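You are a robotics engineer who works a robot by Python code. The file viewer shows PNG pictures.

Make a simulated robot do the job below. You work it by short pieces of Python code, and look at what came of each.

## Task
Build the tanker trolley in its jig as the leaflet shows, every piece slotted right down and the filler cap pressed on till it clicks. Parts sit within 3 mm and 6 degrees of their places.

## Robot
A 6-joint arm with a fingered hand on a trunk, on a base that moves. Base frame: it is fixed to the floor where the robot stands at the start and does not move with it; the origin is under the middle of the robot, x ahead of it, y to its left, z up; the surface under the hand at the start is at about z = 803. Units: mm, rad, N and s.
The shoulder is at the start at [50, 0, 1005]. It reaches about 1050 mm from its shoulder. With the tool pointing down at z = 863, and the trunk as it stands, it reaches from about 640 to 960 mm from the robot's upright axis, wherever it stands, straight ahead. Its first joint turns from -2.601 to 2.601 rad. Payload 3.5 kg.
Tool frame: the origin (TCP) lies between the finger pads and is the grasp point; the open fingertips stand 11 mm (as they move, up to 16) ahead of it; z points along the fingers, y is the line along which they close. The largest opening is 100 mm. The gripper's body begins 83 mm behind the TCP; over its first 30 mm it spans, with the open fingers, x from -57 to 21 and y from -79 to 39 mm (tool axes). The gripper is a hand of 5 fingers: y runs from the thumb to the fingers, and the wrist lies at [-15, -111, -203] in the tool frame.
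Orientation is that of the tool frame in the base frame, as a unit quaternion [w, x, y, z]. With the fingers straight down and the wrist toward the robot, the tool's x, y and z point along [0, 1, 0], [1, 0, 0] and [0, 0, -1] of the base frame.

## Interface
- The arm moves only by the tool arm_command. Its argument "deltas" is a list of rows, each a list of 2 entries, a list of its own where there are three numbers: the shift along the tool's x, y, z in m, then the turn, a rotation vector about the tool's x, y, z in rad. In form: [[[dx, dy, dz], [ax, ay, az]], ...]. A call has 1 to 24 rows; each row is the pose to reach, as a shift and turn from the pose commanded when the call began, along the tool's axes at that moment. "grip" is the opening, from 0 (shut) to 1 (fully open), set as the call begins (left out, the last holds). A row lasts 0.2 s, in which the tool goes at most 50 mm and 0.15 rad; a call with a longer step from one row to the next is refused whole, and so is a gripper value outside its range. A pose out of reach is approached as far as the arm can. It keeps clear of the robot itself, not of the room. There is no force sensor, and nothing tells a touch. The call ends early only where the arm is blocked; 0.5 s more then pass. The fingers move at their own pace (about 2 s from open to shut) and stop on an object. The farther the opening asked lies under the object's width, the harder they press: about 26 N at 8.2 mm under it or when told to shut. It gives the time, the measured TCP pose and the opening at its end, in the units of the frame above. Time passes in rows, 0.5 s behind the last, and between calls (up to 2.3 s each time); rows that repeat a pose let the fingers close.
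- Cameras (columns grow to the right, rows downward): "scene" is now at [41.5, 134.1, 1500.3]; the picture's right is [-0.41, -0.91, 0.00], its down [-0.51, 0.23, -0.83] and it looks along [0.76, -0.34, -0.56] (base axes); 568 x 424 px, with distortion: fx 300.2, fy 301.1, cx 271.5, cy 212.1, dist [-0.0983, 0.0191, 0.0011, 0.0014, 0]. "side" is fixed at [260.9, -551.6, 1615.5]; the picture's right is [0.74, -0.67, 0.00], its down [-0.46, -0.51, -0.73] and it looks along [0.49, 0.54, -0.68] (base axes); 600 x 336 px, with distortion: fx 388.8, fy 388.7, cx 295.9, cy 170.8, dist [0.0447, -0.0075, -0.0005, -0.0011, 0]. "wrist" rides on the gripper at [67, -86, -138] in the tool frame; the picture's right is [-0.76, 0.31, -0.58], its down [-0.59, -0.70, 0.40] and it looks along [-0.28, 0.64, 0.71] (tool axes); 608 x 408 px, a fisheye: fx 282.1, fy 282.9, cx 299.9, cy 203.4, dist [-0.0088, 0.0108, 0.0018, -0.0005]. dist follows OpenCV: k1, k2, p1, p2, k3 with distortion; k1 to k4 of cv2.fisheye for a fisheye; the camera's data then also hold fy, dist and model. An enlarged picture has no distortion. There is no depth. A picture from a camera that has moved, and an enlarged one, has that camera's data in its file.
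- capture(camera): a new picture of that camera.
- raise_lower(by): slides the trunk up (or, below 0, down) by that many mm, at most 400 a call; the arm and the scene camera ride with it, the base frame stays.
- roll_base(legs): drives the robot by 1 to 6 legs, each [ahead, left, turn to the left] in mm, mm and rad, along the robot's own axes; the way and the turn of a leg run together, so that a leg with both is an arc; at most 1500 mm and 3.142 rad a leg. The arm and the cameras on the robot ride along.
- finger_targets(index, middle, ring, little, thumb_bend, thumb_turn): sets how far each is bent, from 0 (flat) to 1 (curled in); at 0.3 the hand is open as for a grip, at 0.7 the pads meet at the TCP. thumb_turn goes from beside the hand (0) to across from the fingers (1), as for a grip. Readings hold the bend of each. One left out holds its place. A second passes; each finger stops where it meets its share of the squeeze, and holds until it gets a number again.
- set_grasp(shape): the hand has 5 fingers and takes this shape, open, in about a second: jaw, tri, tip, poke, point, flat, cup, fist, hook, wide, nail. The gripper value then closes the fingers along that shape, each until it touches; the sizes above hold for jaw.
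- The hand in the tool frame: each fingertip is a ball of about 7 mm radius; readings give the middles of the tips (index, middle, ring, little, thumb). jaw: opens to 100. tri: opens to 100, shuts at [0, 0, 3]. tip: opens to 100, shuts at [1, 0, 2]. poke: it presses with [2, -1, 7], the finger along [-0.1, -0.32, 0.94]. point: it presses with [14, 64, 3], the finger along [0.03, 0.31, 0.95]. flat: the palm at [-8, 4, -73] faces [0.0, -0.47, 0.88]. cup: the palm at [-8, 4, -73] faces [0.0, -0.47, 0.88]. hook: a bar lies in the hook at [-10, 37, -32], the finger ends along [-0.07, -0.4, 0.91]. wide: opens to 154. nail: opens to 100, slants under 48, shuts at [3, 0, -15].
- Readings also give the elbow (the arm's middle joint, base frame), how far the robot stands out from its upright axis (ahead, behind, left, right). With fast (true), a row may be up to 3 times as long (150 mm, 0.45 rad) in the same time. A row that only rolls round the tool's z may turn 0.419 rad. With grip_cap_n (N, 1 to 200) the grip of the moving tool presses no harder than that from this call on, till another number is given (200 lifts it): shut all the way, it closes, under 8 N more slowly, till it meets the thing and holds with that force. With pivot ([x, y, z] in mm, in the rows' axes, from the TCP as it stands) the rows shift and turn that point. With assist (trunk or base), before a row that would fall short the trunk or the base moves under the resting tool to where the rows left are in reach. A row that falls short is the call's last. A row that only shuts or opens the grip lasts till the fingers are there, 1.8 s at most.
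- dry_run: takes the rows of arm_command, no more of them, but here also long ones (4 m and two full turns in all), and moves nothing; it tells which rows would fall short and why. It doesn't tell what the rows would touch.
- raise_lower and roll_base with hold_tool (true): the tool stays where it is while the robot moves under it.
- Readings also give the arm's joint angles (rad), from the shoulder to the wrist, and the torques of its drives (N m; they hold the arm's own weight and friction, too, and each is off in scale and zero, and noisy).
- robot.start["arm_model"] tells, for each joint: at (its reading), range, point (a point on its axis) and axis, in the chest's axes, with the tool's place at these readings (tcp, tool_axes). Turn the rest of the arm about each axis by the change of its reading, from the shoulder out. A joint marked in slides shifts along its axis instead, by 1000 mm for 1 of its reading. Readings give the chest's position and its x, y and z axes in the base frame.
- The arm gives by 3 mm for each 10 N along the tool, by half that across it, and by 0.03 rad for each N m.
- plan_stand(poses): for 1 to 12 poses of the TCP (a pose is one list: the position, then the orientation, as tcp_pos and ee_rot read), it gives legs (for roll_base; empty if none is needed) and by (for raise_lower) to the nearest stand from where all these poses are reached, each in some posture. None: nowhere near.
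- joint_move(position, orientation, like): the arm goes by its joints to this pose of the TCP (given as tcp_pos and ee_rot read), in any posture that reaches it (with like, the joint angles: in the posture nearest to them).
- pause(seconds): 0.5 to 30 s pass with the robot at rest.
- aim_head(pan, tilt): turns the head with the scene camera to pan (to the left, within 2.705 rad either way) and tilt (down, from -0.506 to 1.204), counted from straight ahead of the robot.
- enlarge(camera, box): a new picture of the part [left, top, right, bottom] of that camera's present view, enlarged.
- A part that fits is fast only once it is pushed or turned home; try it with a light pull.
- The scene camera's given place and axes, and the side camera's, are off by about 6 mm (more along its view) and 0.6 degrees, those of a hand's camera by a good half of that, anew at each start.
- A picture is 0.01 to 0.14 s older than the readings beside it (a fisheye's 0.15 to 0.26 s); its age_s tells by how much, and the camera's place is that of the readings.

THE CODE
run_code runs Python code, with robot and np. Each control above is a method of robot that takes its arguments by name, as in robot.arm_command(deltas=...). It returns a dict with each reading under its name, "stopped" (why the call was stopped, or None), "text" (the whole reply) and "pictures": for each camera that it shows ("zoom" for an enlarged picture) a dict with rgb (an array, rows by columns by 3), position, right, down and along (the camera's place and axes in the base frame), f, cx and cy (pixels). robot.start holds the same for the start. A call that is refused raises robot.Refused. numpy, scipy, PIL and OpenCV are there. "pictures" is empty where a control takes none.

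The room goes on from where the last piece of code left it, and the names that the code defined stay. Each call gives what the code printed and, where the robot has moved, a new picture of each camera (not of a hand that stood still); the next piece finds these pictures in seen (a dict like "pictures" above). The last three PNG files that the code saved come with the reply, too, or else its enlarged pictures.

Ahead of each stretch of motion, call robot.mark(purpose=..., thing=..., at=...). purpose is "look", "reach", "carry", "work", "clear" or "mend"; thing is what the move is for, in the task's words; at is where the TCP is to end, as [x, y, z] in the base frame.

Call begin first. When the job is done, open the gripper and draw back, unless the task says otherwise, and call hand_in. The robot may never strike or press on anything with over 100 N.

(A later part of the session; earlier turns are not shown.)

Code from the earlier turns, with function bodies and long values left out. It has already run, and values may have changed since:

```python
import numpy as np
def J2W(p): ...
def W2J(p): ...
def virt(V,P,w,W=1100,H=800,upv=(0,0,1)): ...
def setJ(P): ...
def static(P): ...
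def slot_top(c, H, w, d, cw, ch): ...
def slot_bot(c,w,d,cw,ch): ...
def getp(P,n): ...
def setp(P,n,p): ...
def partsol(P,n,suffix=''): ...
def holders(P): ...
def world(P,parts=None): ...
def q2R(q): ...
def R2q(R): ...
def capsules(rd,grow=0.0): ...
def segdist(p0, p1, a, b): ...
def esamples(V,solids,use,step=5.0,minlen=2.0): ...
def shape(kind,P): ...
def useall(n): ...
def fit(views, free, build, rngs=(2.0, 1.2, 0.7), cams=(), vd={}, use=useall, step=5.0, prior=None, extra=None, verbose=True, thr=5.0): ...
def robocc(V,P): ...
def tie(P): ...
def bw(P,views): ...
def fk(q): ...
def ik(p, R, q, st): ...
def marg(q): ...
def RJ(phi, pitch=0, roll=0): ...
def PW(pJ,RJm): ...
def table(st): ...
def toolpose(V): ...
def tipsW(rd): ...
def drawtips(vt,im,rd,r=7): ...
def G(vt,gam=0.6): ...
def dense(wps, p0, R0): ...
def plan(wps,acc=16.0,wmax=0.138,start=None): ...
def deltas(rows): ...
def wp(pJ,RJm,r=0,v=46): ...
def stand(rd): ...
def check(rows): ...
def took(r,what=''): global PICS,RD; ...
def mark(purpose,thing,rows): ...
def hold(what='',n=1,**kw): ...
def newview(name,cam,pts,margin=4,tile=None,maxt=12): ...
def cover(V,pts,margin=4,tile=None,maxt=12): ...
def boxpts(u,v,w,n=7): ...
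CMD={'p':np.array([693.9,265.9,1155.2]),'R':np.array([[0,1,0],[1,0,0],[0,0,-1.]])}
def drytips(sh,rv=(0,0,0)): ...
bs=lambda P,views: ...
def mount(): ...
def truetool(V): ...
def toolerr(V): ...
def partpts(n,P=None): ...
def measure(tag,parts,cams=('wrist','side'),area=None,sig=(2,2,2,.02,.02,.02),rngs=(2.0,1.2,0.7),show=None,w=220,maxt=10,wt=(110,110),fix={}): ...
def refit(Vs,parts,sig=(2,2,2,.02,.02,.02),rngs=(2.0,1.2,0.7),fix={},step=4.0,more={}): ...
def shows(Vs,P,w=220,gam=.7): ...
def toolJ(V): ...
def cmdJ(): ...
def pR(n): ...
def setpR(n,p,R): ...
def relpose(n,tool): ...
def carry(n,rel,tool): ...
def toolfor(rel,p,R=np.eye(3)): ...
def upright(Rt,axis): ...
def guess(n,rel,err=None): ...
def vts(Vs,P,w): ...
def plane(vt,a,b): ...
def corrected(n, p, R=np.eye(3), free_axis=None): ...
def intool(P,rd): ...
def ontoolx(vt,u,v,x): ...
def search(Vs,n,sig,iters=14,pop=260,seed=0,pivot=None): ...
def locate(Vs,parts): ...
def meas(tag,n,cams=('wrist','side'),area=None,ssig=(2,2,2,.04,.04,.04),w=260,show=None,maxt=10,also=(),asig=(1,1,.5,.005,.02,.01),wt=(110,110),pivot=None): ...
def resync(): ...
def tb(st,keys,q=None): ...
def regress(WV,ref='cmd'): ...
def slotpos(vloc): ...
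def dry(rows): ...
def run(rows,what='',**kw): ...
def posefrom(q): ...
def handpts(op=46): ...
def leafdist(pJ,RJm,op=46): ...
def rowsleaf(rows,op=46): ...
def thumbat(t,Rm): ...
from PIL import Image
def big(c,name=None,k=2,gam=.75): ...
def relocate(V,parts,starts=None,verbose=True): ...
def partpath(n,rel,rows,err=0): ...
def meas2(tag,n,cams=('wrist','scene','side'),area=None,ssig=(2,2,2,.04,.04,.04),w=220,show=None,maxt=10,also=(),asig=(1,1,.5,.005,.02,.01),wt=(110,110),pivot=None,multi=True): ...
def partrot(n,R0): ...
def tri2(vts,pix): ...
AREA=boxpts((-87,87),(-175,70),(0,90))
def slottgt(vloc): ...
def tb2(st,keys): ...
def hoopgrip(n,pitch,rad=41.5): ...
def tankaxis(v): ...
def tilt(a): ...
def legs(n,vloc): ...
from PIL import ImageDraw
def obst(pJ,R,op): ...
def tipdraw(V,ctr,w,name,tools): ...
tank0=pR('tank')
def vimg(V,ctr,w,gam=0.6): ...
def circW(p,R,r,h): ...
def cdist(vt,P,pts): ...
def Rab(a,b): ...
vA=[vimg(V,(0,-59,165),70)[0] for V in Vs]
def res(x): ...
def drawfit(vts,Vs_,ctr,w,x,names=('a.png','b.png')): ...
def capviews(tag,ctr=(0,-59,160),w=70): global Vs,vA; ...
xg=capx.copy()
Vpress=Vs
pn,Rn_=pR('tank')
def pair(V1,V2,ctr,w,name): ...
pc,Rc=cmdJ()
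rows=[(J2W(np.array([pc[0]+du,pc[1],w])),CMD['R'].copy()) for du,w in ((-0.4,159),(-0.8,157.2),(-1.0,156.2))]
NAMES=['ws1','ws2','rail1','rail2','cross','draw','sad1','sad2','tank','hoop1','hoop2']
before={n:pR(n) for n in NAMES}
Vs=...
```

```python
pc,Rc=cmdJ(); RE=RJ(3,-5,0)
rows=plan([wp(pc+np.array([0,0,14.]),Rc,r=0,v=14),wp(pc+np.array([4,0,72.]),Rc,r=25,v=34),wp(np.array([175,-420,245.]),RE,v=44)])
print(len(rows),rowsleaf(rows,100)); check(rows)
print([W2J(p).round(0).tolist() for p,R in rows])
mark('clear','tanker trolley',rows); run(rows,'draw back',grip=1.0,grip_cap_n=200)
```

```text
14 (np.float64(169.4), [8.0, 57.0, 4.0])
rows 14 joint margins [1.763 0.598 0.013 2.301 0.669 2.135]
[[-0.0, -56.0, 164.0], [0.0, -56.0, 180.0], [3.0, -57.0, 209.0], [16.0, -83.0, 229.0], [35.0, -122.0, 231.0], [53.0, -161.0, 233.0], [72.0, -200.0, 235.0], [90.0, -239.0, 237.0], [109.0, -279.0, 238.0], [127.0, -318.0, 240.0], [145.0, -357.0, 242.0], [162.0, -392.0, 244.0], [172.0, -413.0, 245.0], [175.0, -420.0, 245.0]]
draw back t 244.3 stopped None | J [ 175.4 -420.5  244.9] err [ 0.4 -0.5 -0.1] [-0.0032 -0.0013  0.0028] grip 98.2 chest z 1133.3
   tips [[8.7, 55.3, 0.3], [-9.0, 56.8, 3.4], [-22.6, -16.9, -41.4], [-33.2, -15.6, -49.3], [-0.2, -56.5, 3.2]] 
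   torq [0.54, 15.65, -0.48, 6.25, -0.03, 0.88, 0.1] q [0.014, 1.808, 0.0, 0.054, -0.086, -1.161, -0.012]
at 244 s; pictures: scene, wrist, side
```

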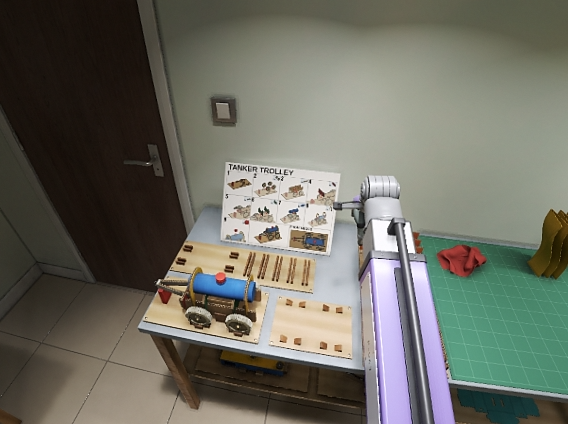

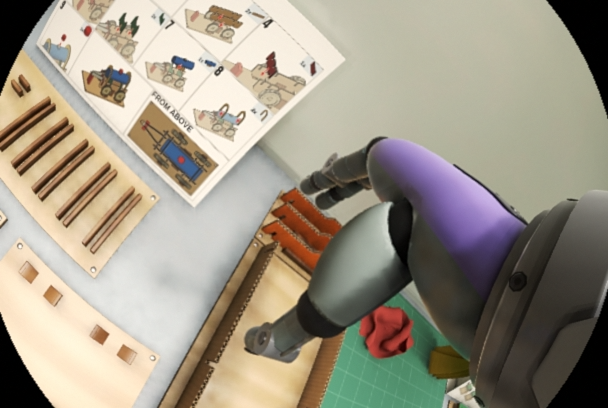

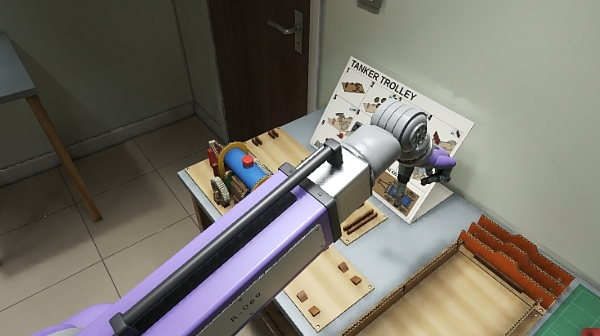

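```python
Vold=Vs
pts=np.concatenate([partpts(k) for k in NAMES+['cap']]+[AREA])
Vsc=newview('fin_scene','scene',pts,maxt=8,margin=8)
locate([Vsc],['tank'])
refit([Vsc,Vold[1]],NAMES+['cap'],sig=(2,2,2,.03,.03,.03),rngs=(1.2,.7,.6),step=3.0,fix={k:(1.5,1.5,1,.02,.02,.02) for k in NAMES})
shows([Vsc],J2W(np.array([0,-15,75.])),380)
vimg(Vsc,(0,-15,75),380,.8)[1].save('b.png')
z=robot.enlarge(camera='wrist',box=[60,40,240,200])['pictures']['zoom']['rgb']; Image.fromarray(z).resize((z.shape[1]*2,z.shape[0]*2),Image.LANCZOS).save('c.png')
```

```text
fin_scene n 3161 med|r| 0.4 in 0.88 d [-0.987   1.179   0.3266 -0.0001 -0.0007  0.0002]
f1_side n 2563 med|r| 0.44 in 0.85 d [ 0.0156  0.001  -0.0385 -0.     -0.      0.    ]
ws1 [ 0.39  1.03 37.89] [0.     0.004  0.0073] sd [0.11, 0.23, 0.31, 0.0, 0.0024, 0.0022] [130, 120]
ws2 [   0.45 -118.83   38.18] [ 0.      0.0021 -0.0001] sd [0.1, 0.14, 0.21, 0.0, 0.0015, 0.0012] [143, 210]
rail1 [34.76  0.36 23.56] [-0.0036  0.0166  0.0011] sd [0.32, 0.15, 0.43, 0.0026, 0.003, 0.002] [59, 81]
rail2 [-36.65   0.08  24.53] [-0.0001  0.0076  0.0009] sd [0.14, 0.12, 0.22, 0.0014, 0.0021, 0.0007] [224, 157]
cross [-0.3  49.68 45.4 ] [0.0055 0.0017 0.0046] sd [0.21, 0.31, 0.35, 0.0054, 0.006, 0.0061] [70, 48]
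draw [-0.78 49.55 64.78] [ 0.0034 -0.0145 -1.5847] sd [0.22, 0.23, 0.34, 0.0037, 0.004, 0.0019] [242, 120]
sad1 [ -0.52 -17.93  45.57] [-0.0083  0.0034  0.0094] sd [0.19, 0.4, 0.28, 0.0049, 0.004, 0.007] [50, 65]
sad2 [  -0.3  -101.27   45.79] [0.0093 0.0019 0.0033] sd [0.28, 0.21, 0.36, 0.0043, 0.0062, 0.0059] [48, 48]
tank [ -2.21 -59.71  71.19] [0.0216 0.0298 1.5696] sd [0.19, 0.15, 0.24, 0.003, 0.0034, 0.0013] [197, 153]
hoop1 [-1.23 18.22 59.07] [ 0.004  -0.0049  0.0012] sd [0.21, 0.23, 0.22, 0.0028, 0.0041, 0.0023] [169, 104]
hoop2 [   0.7  -136.8    59.16] [ 0.0035 -0.0069  0.0064] sd [0.14, 0.15, 0.17, 0.0019, 0.003, 0.0014] [160, 208]
cap [  0.13 -59.78 147.17] [-0.0054  0.0272  0.    ] sd [0.21, 0.2, 0.27, 0.011, 0.0106, 0.0] [58, 46]
at 244 s; pictures: a.png, b.png, c.png
```

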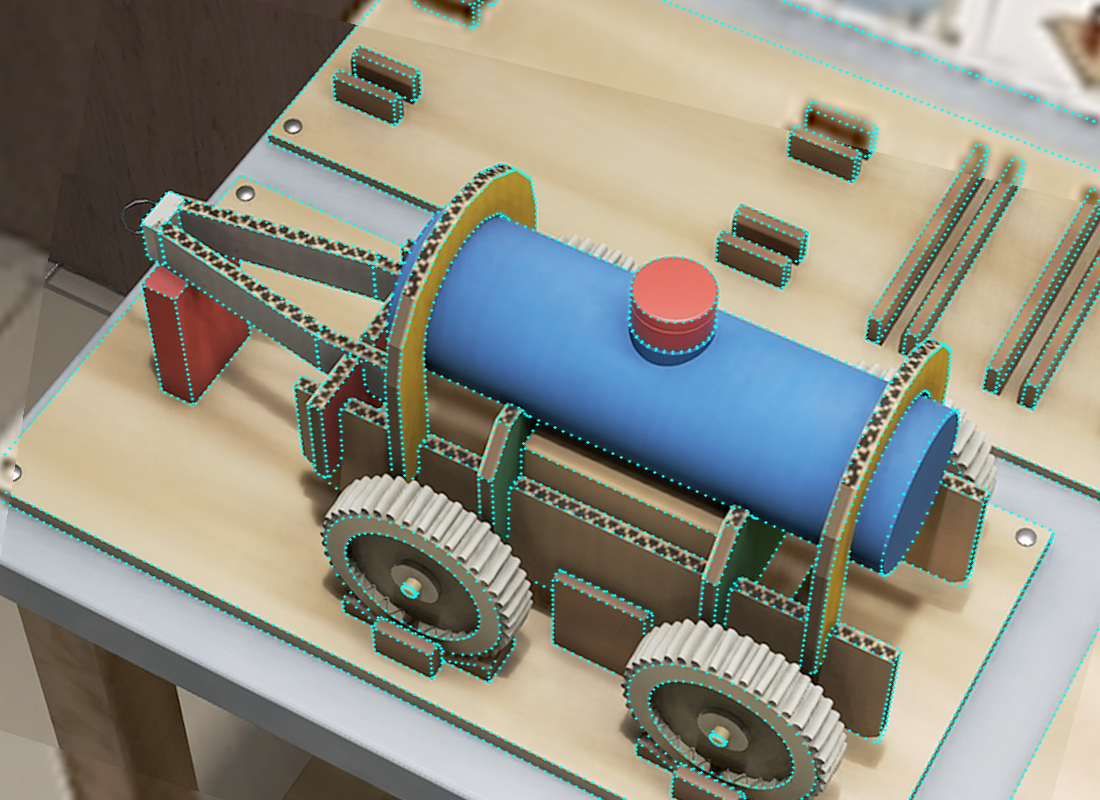

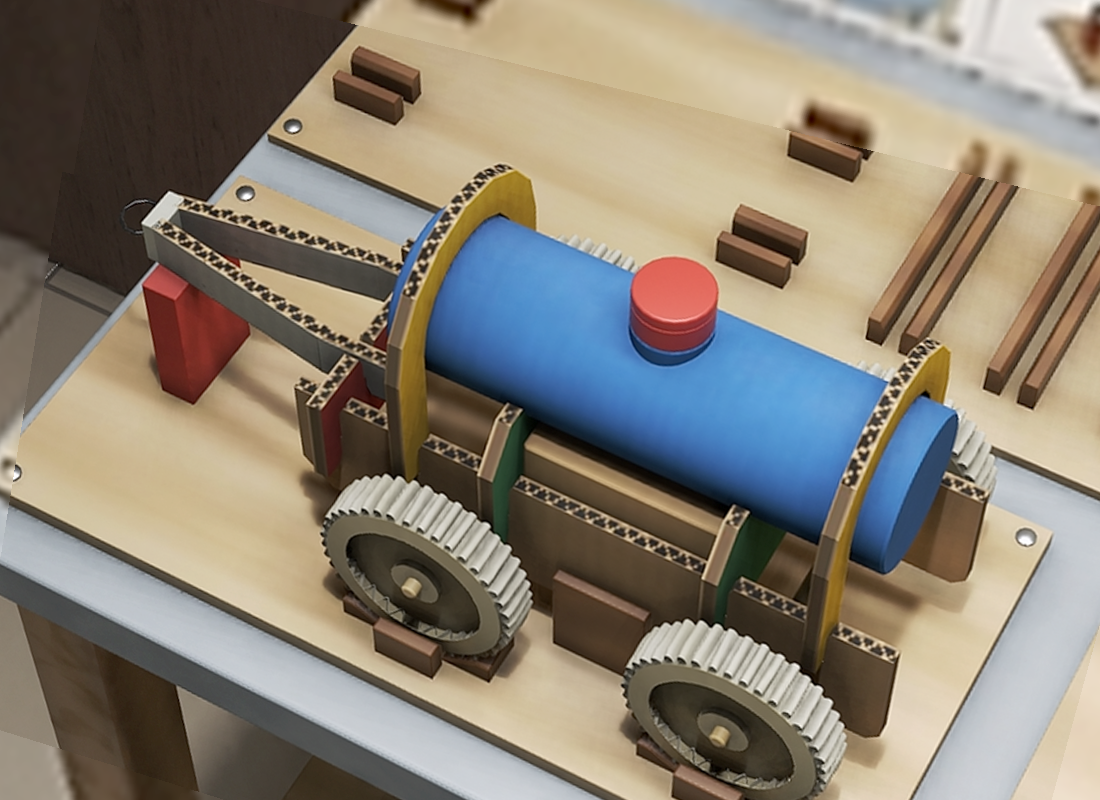

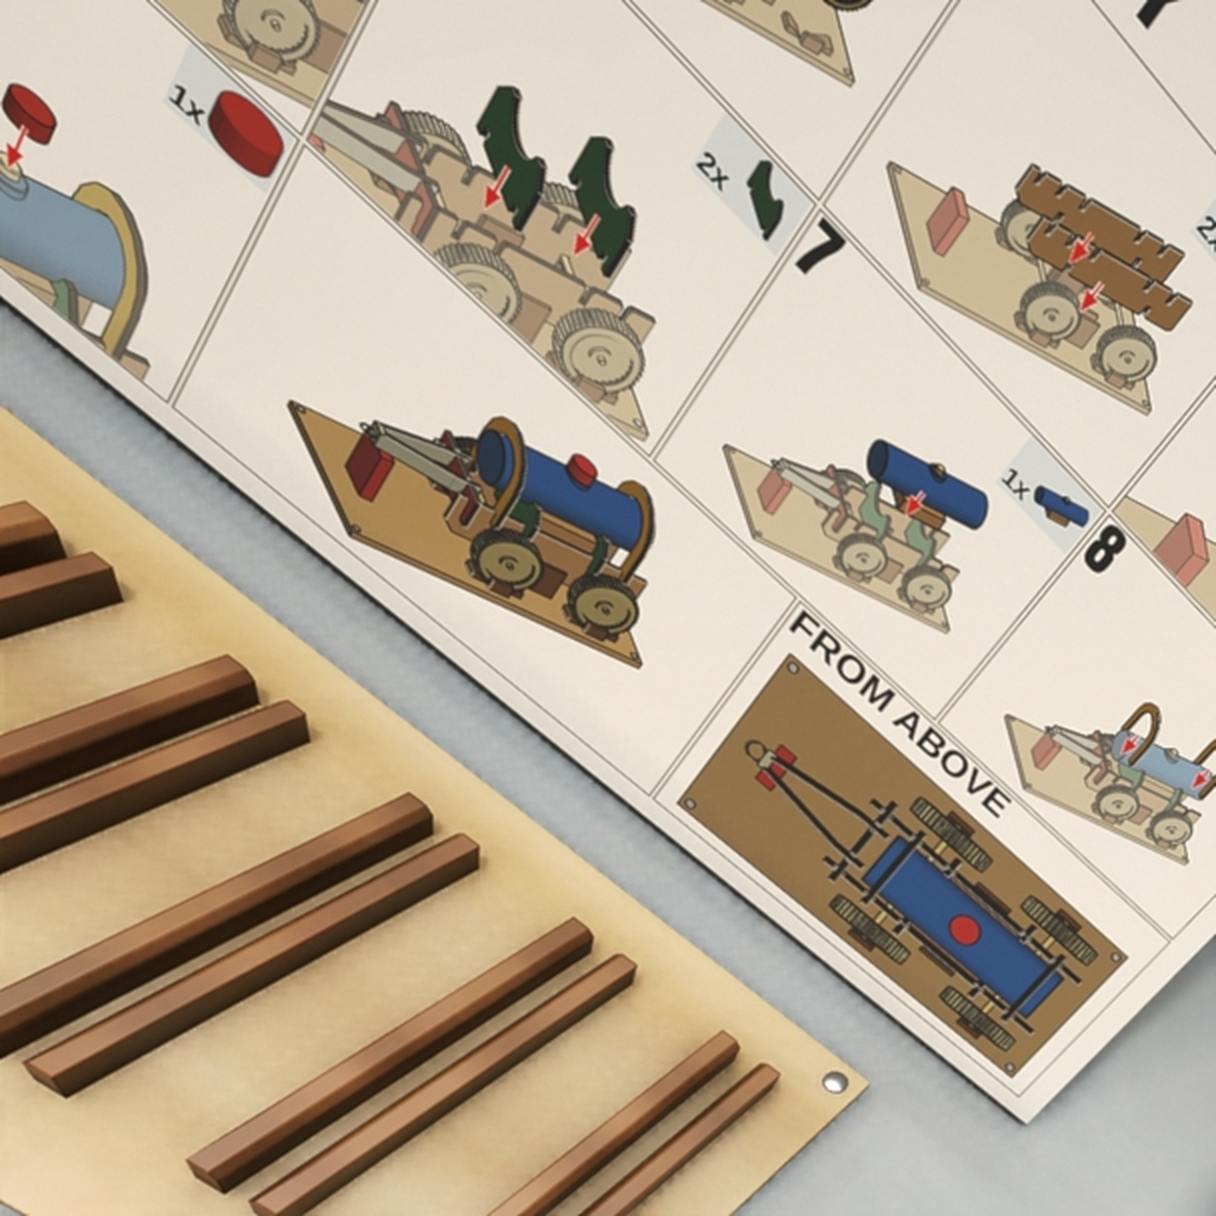

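Request:
hand_in()

```text
Handed in.
```

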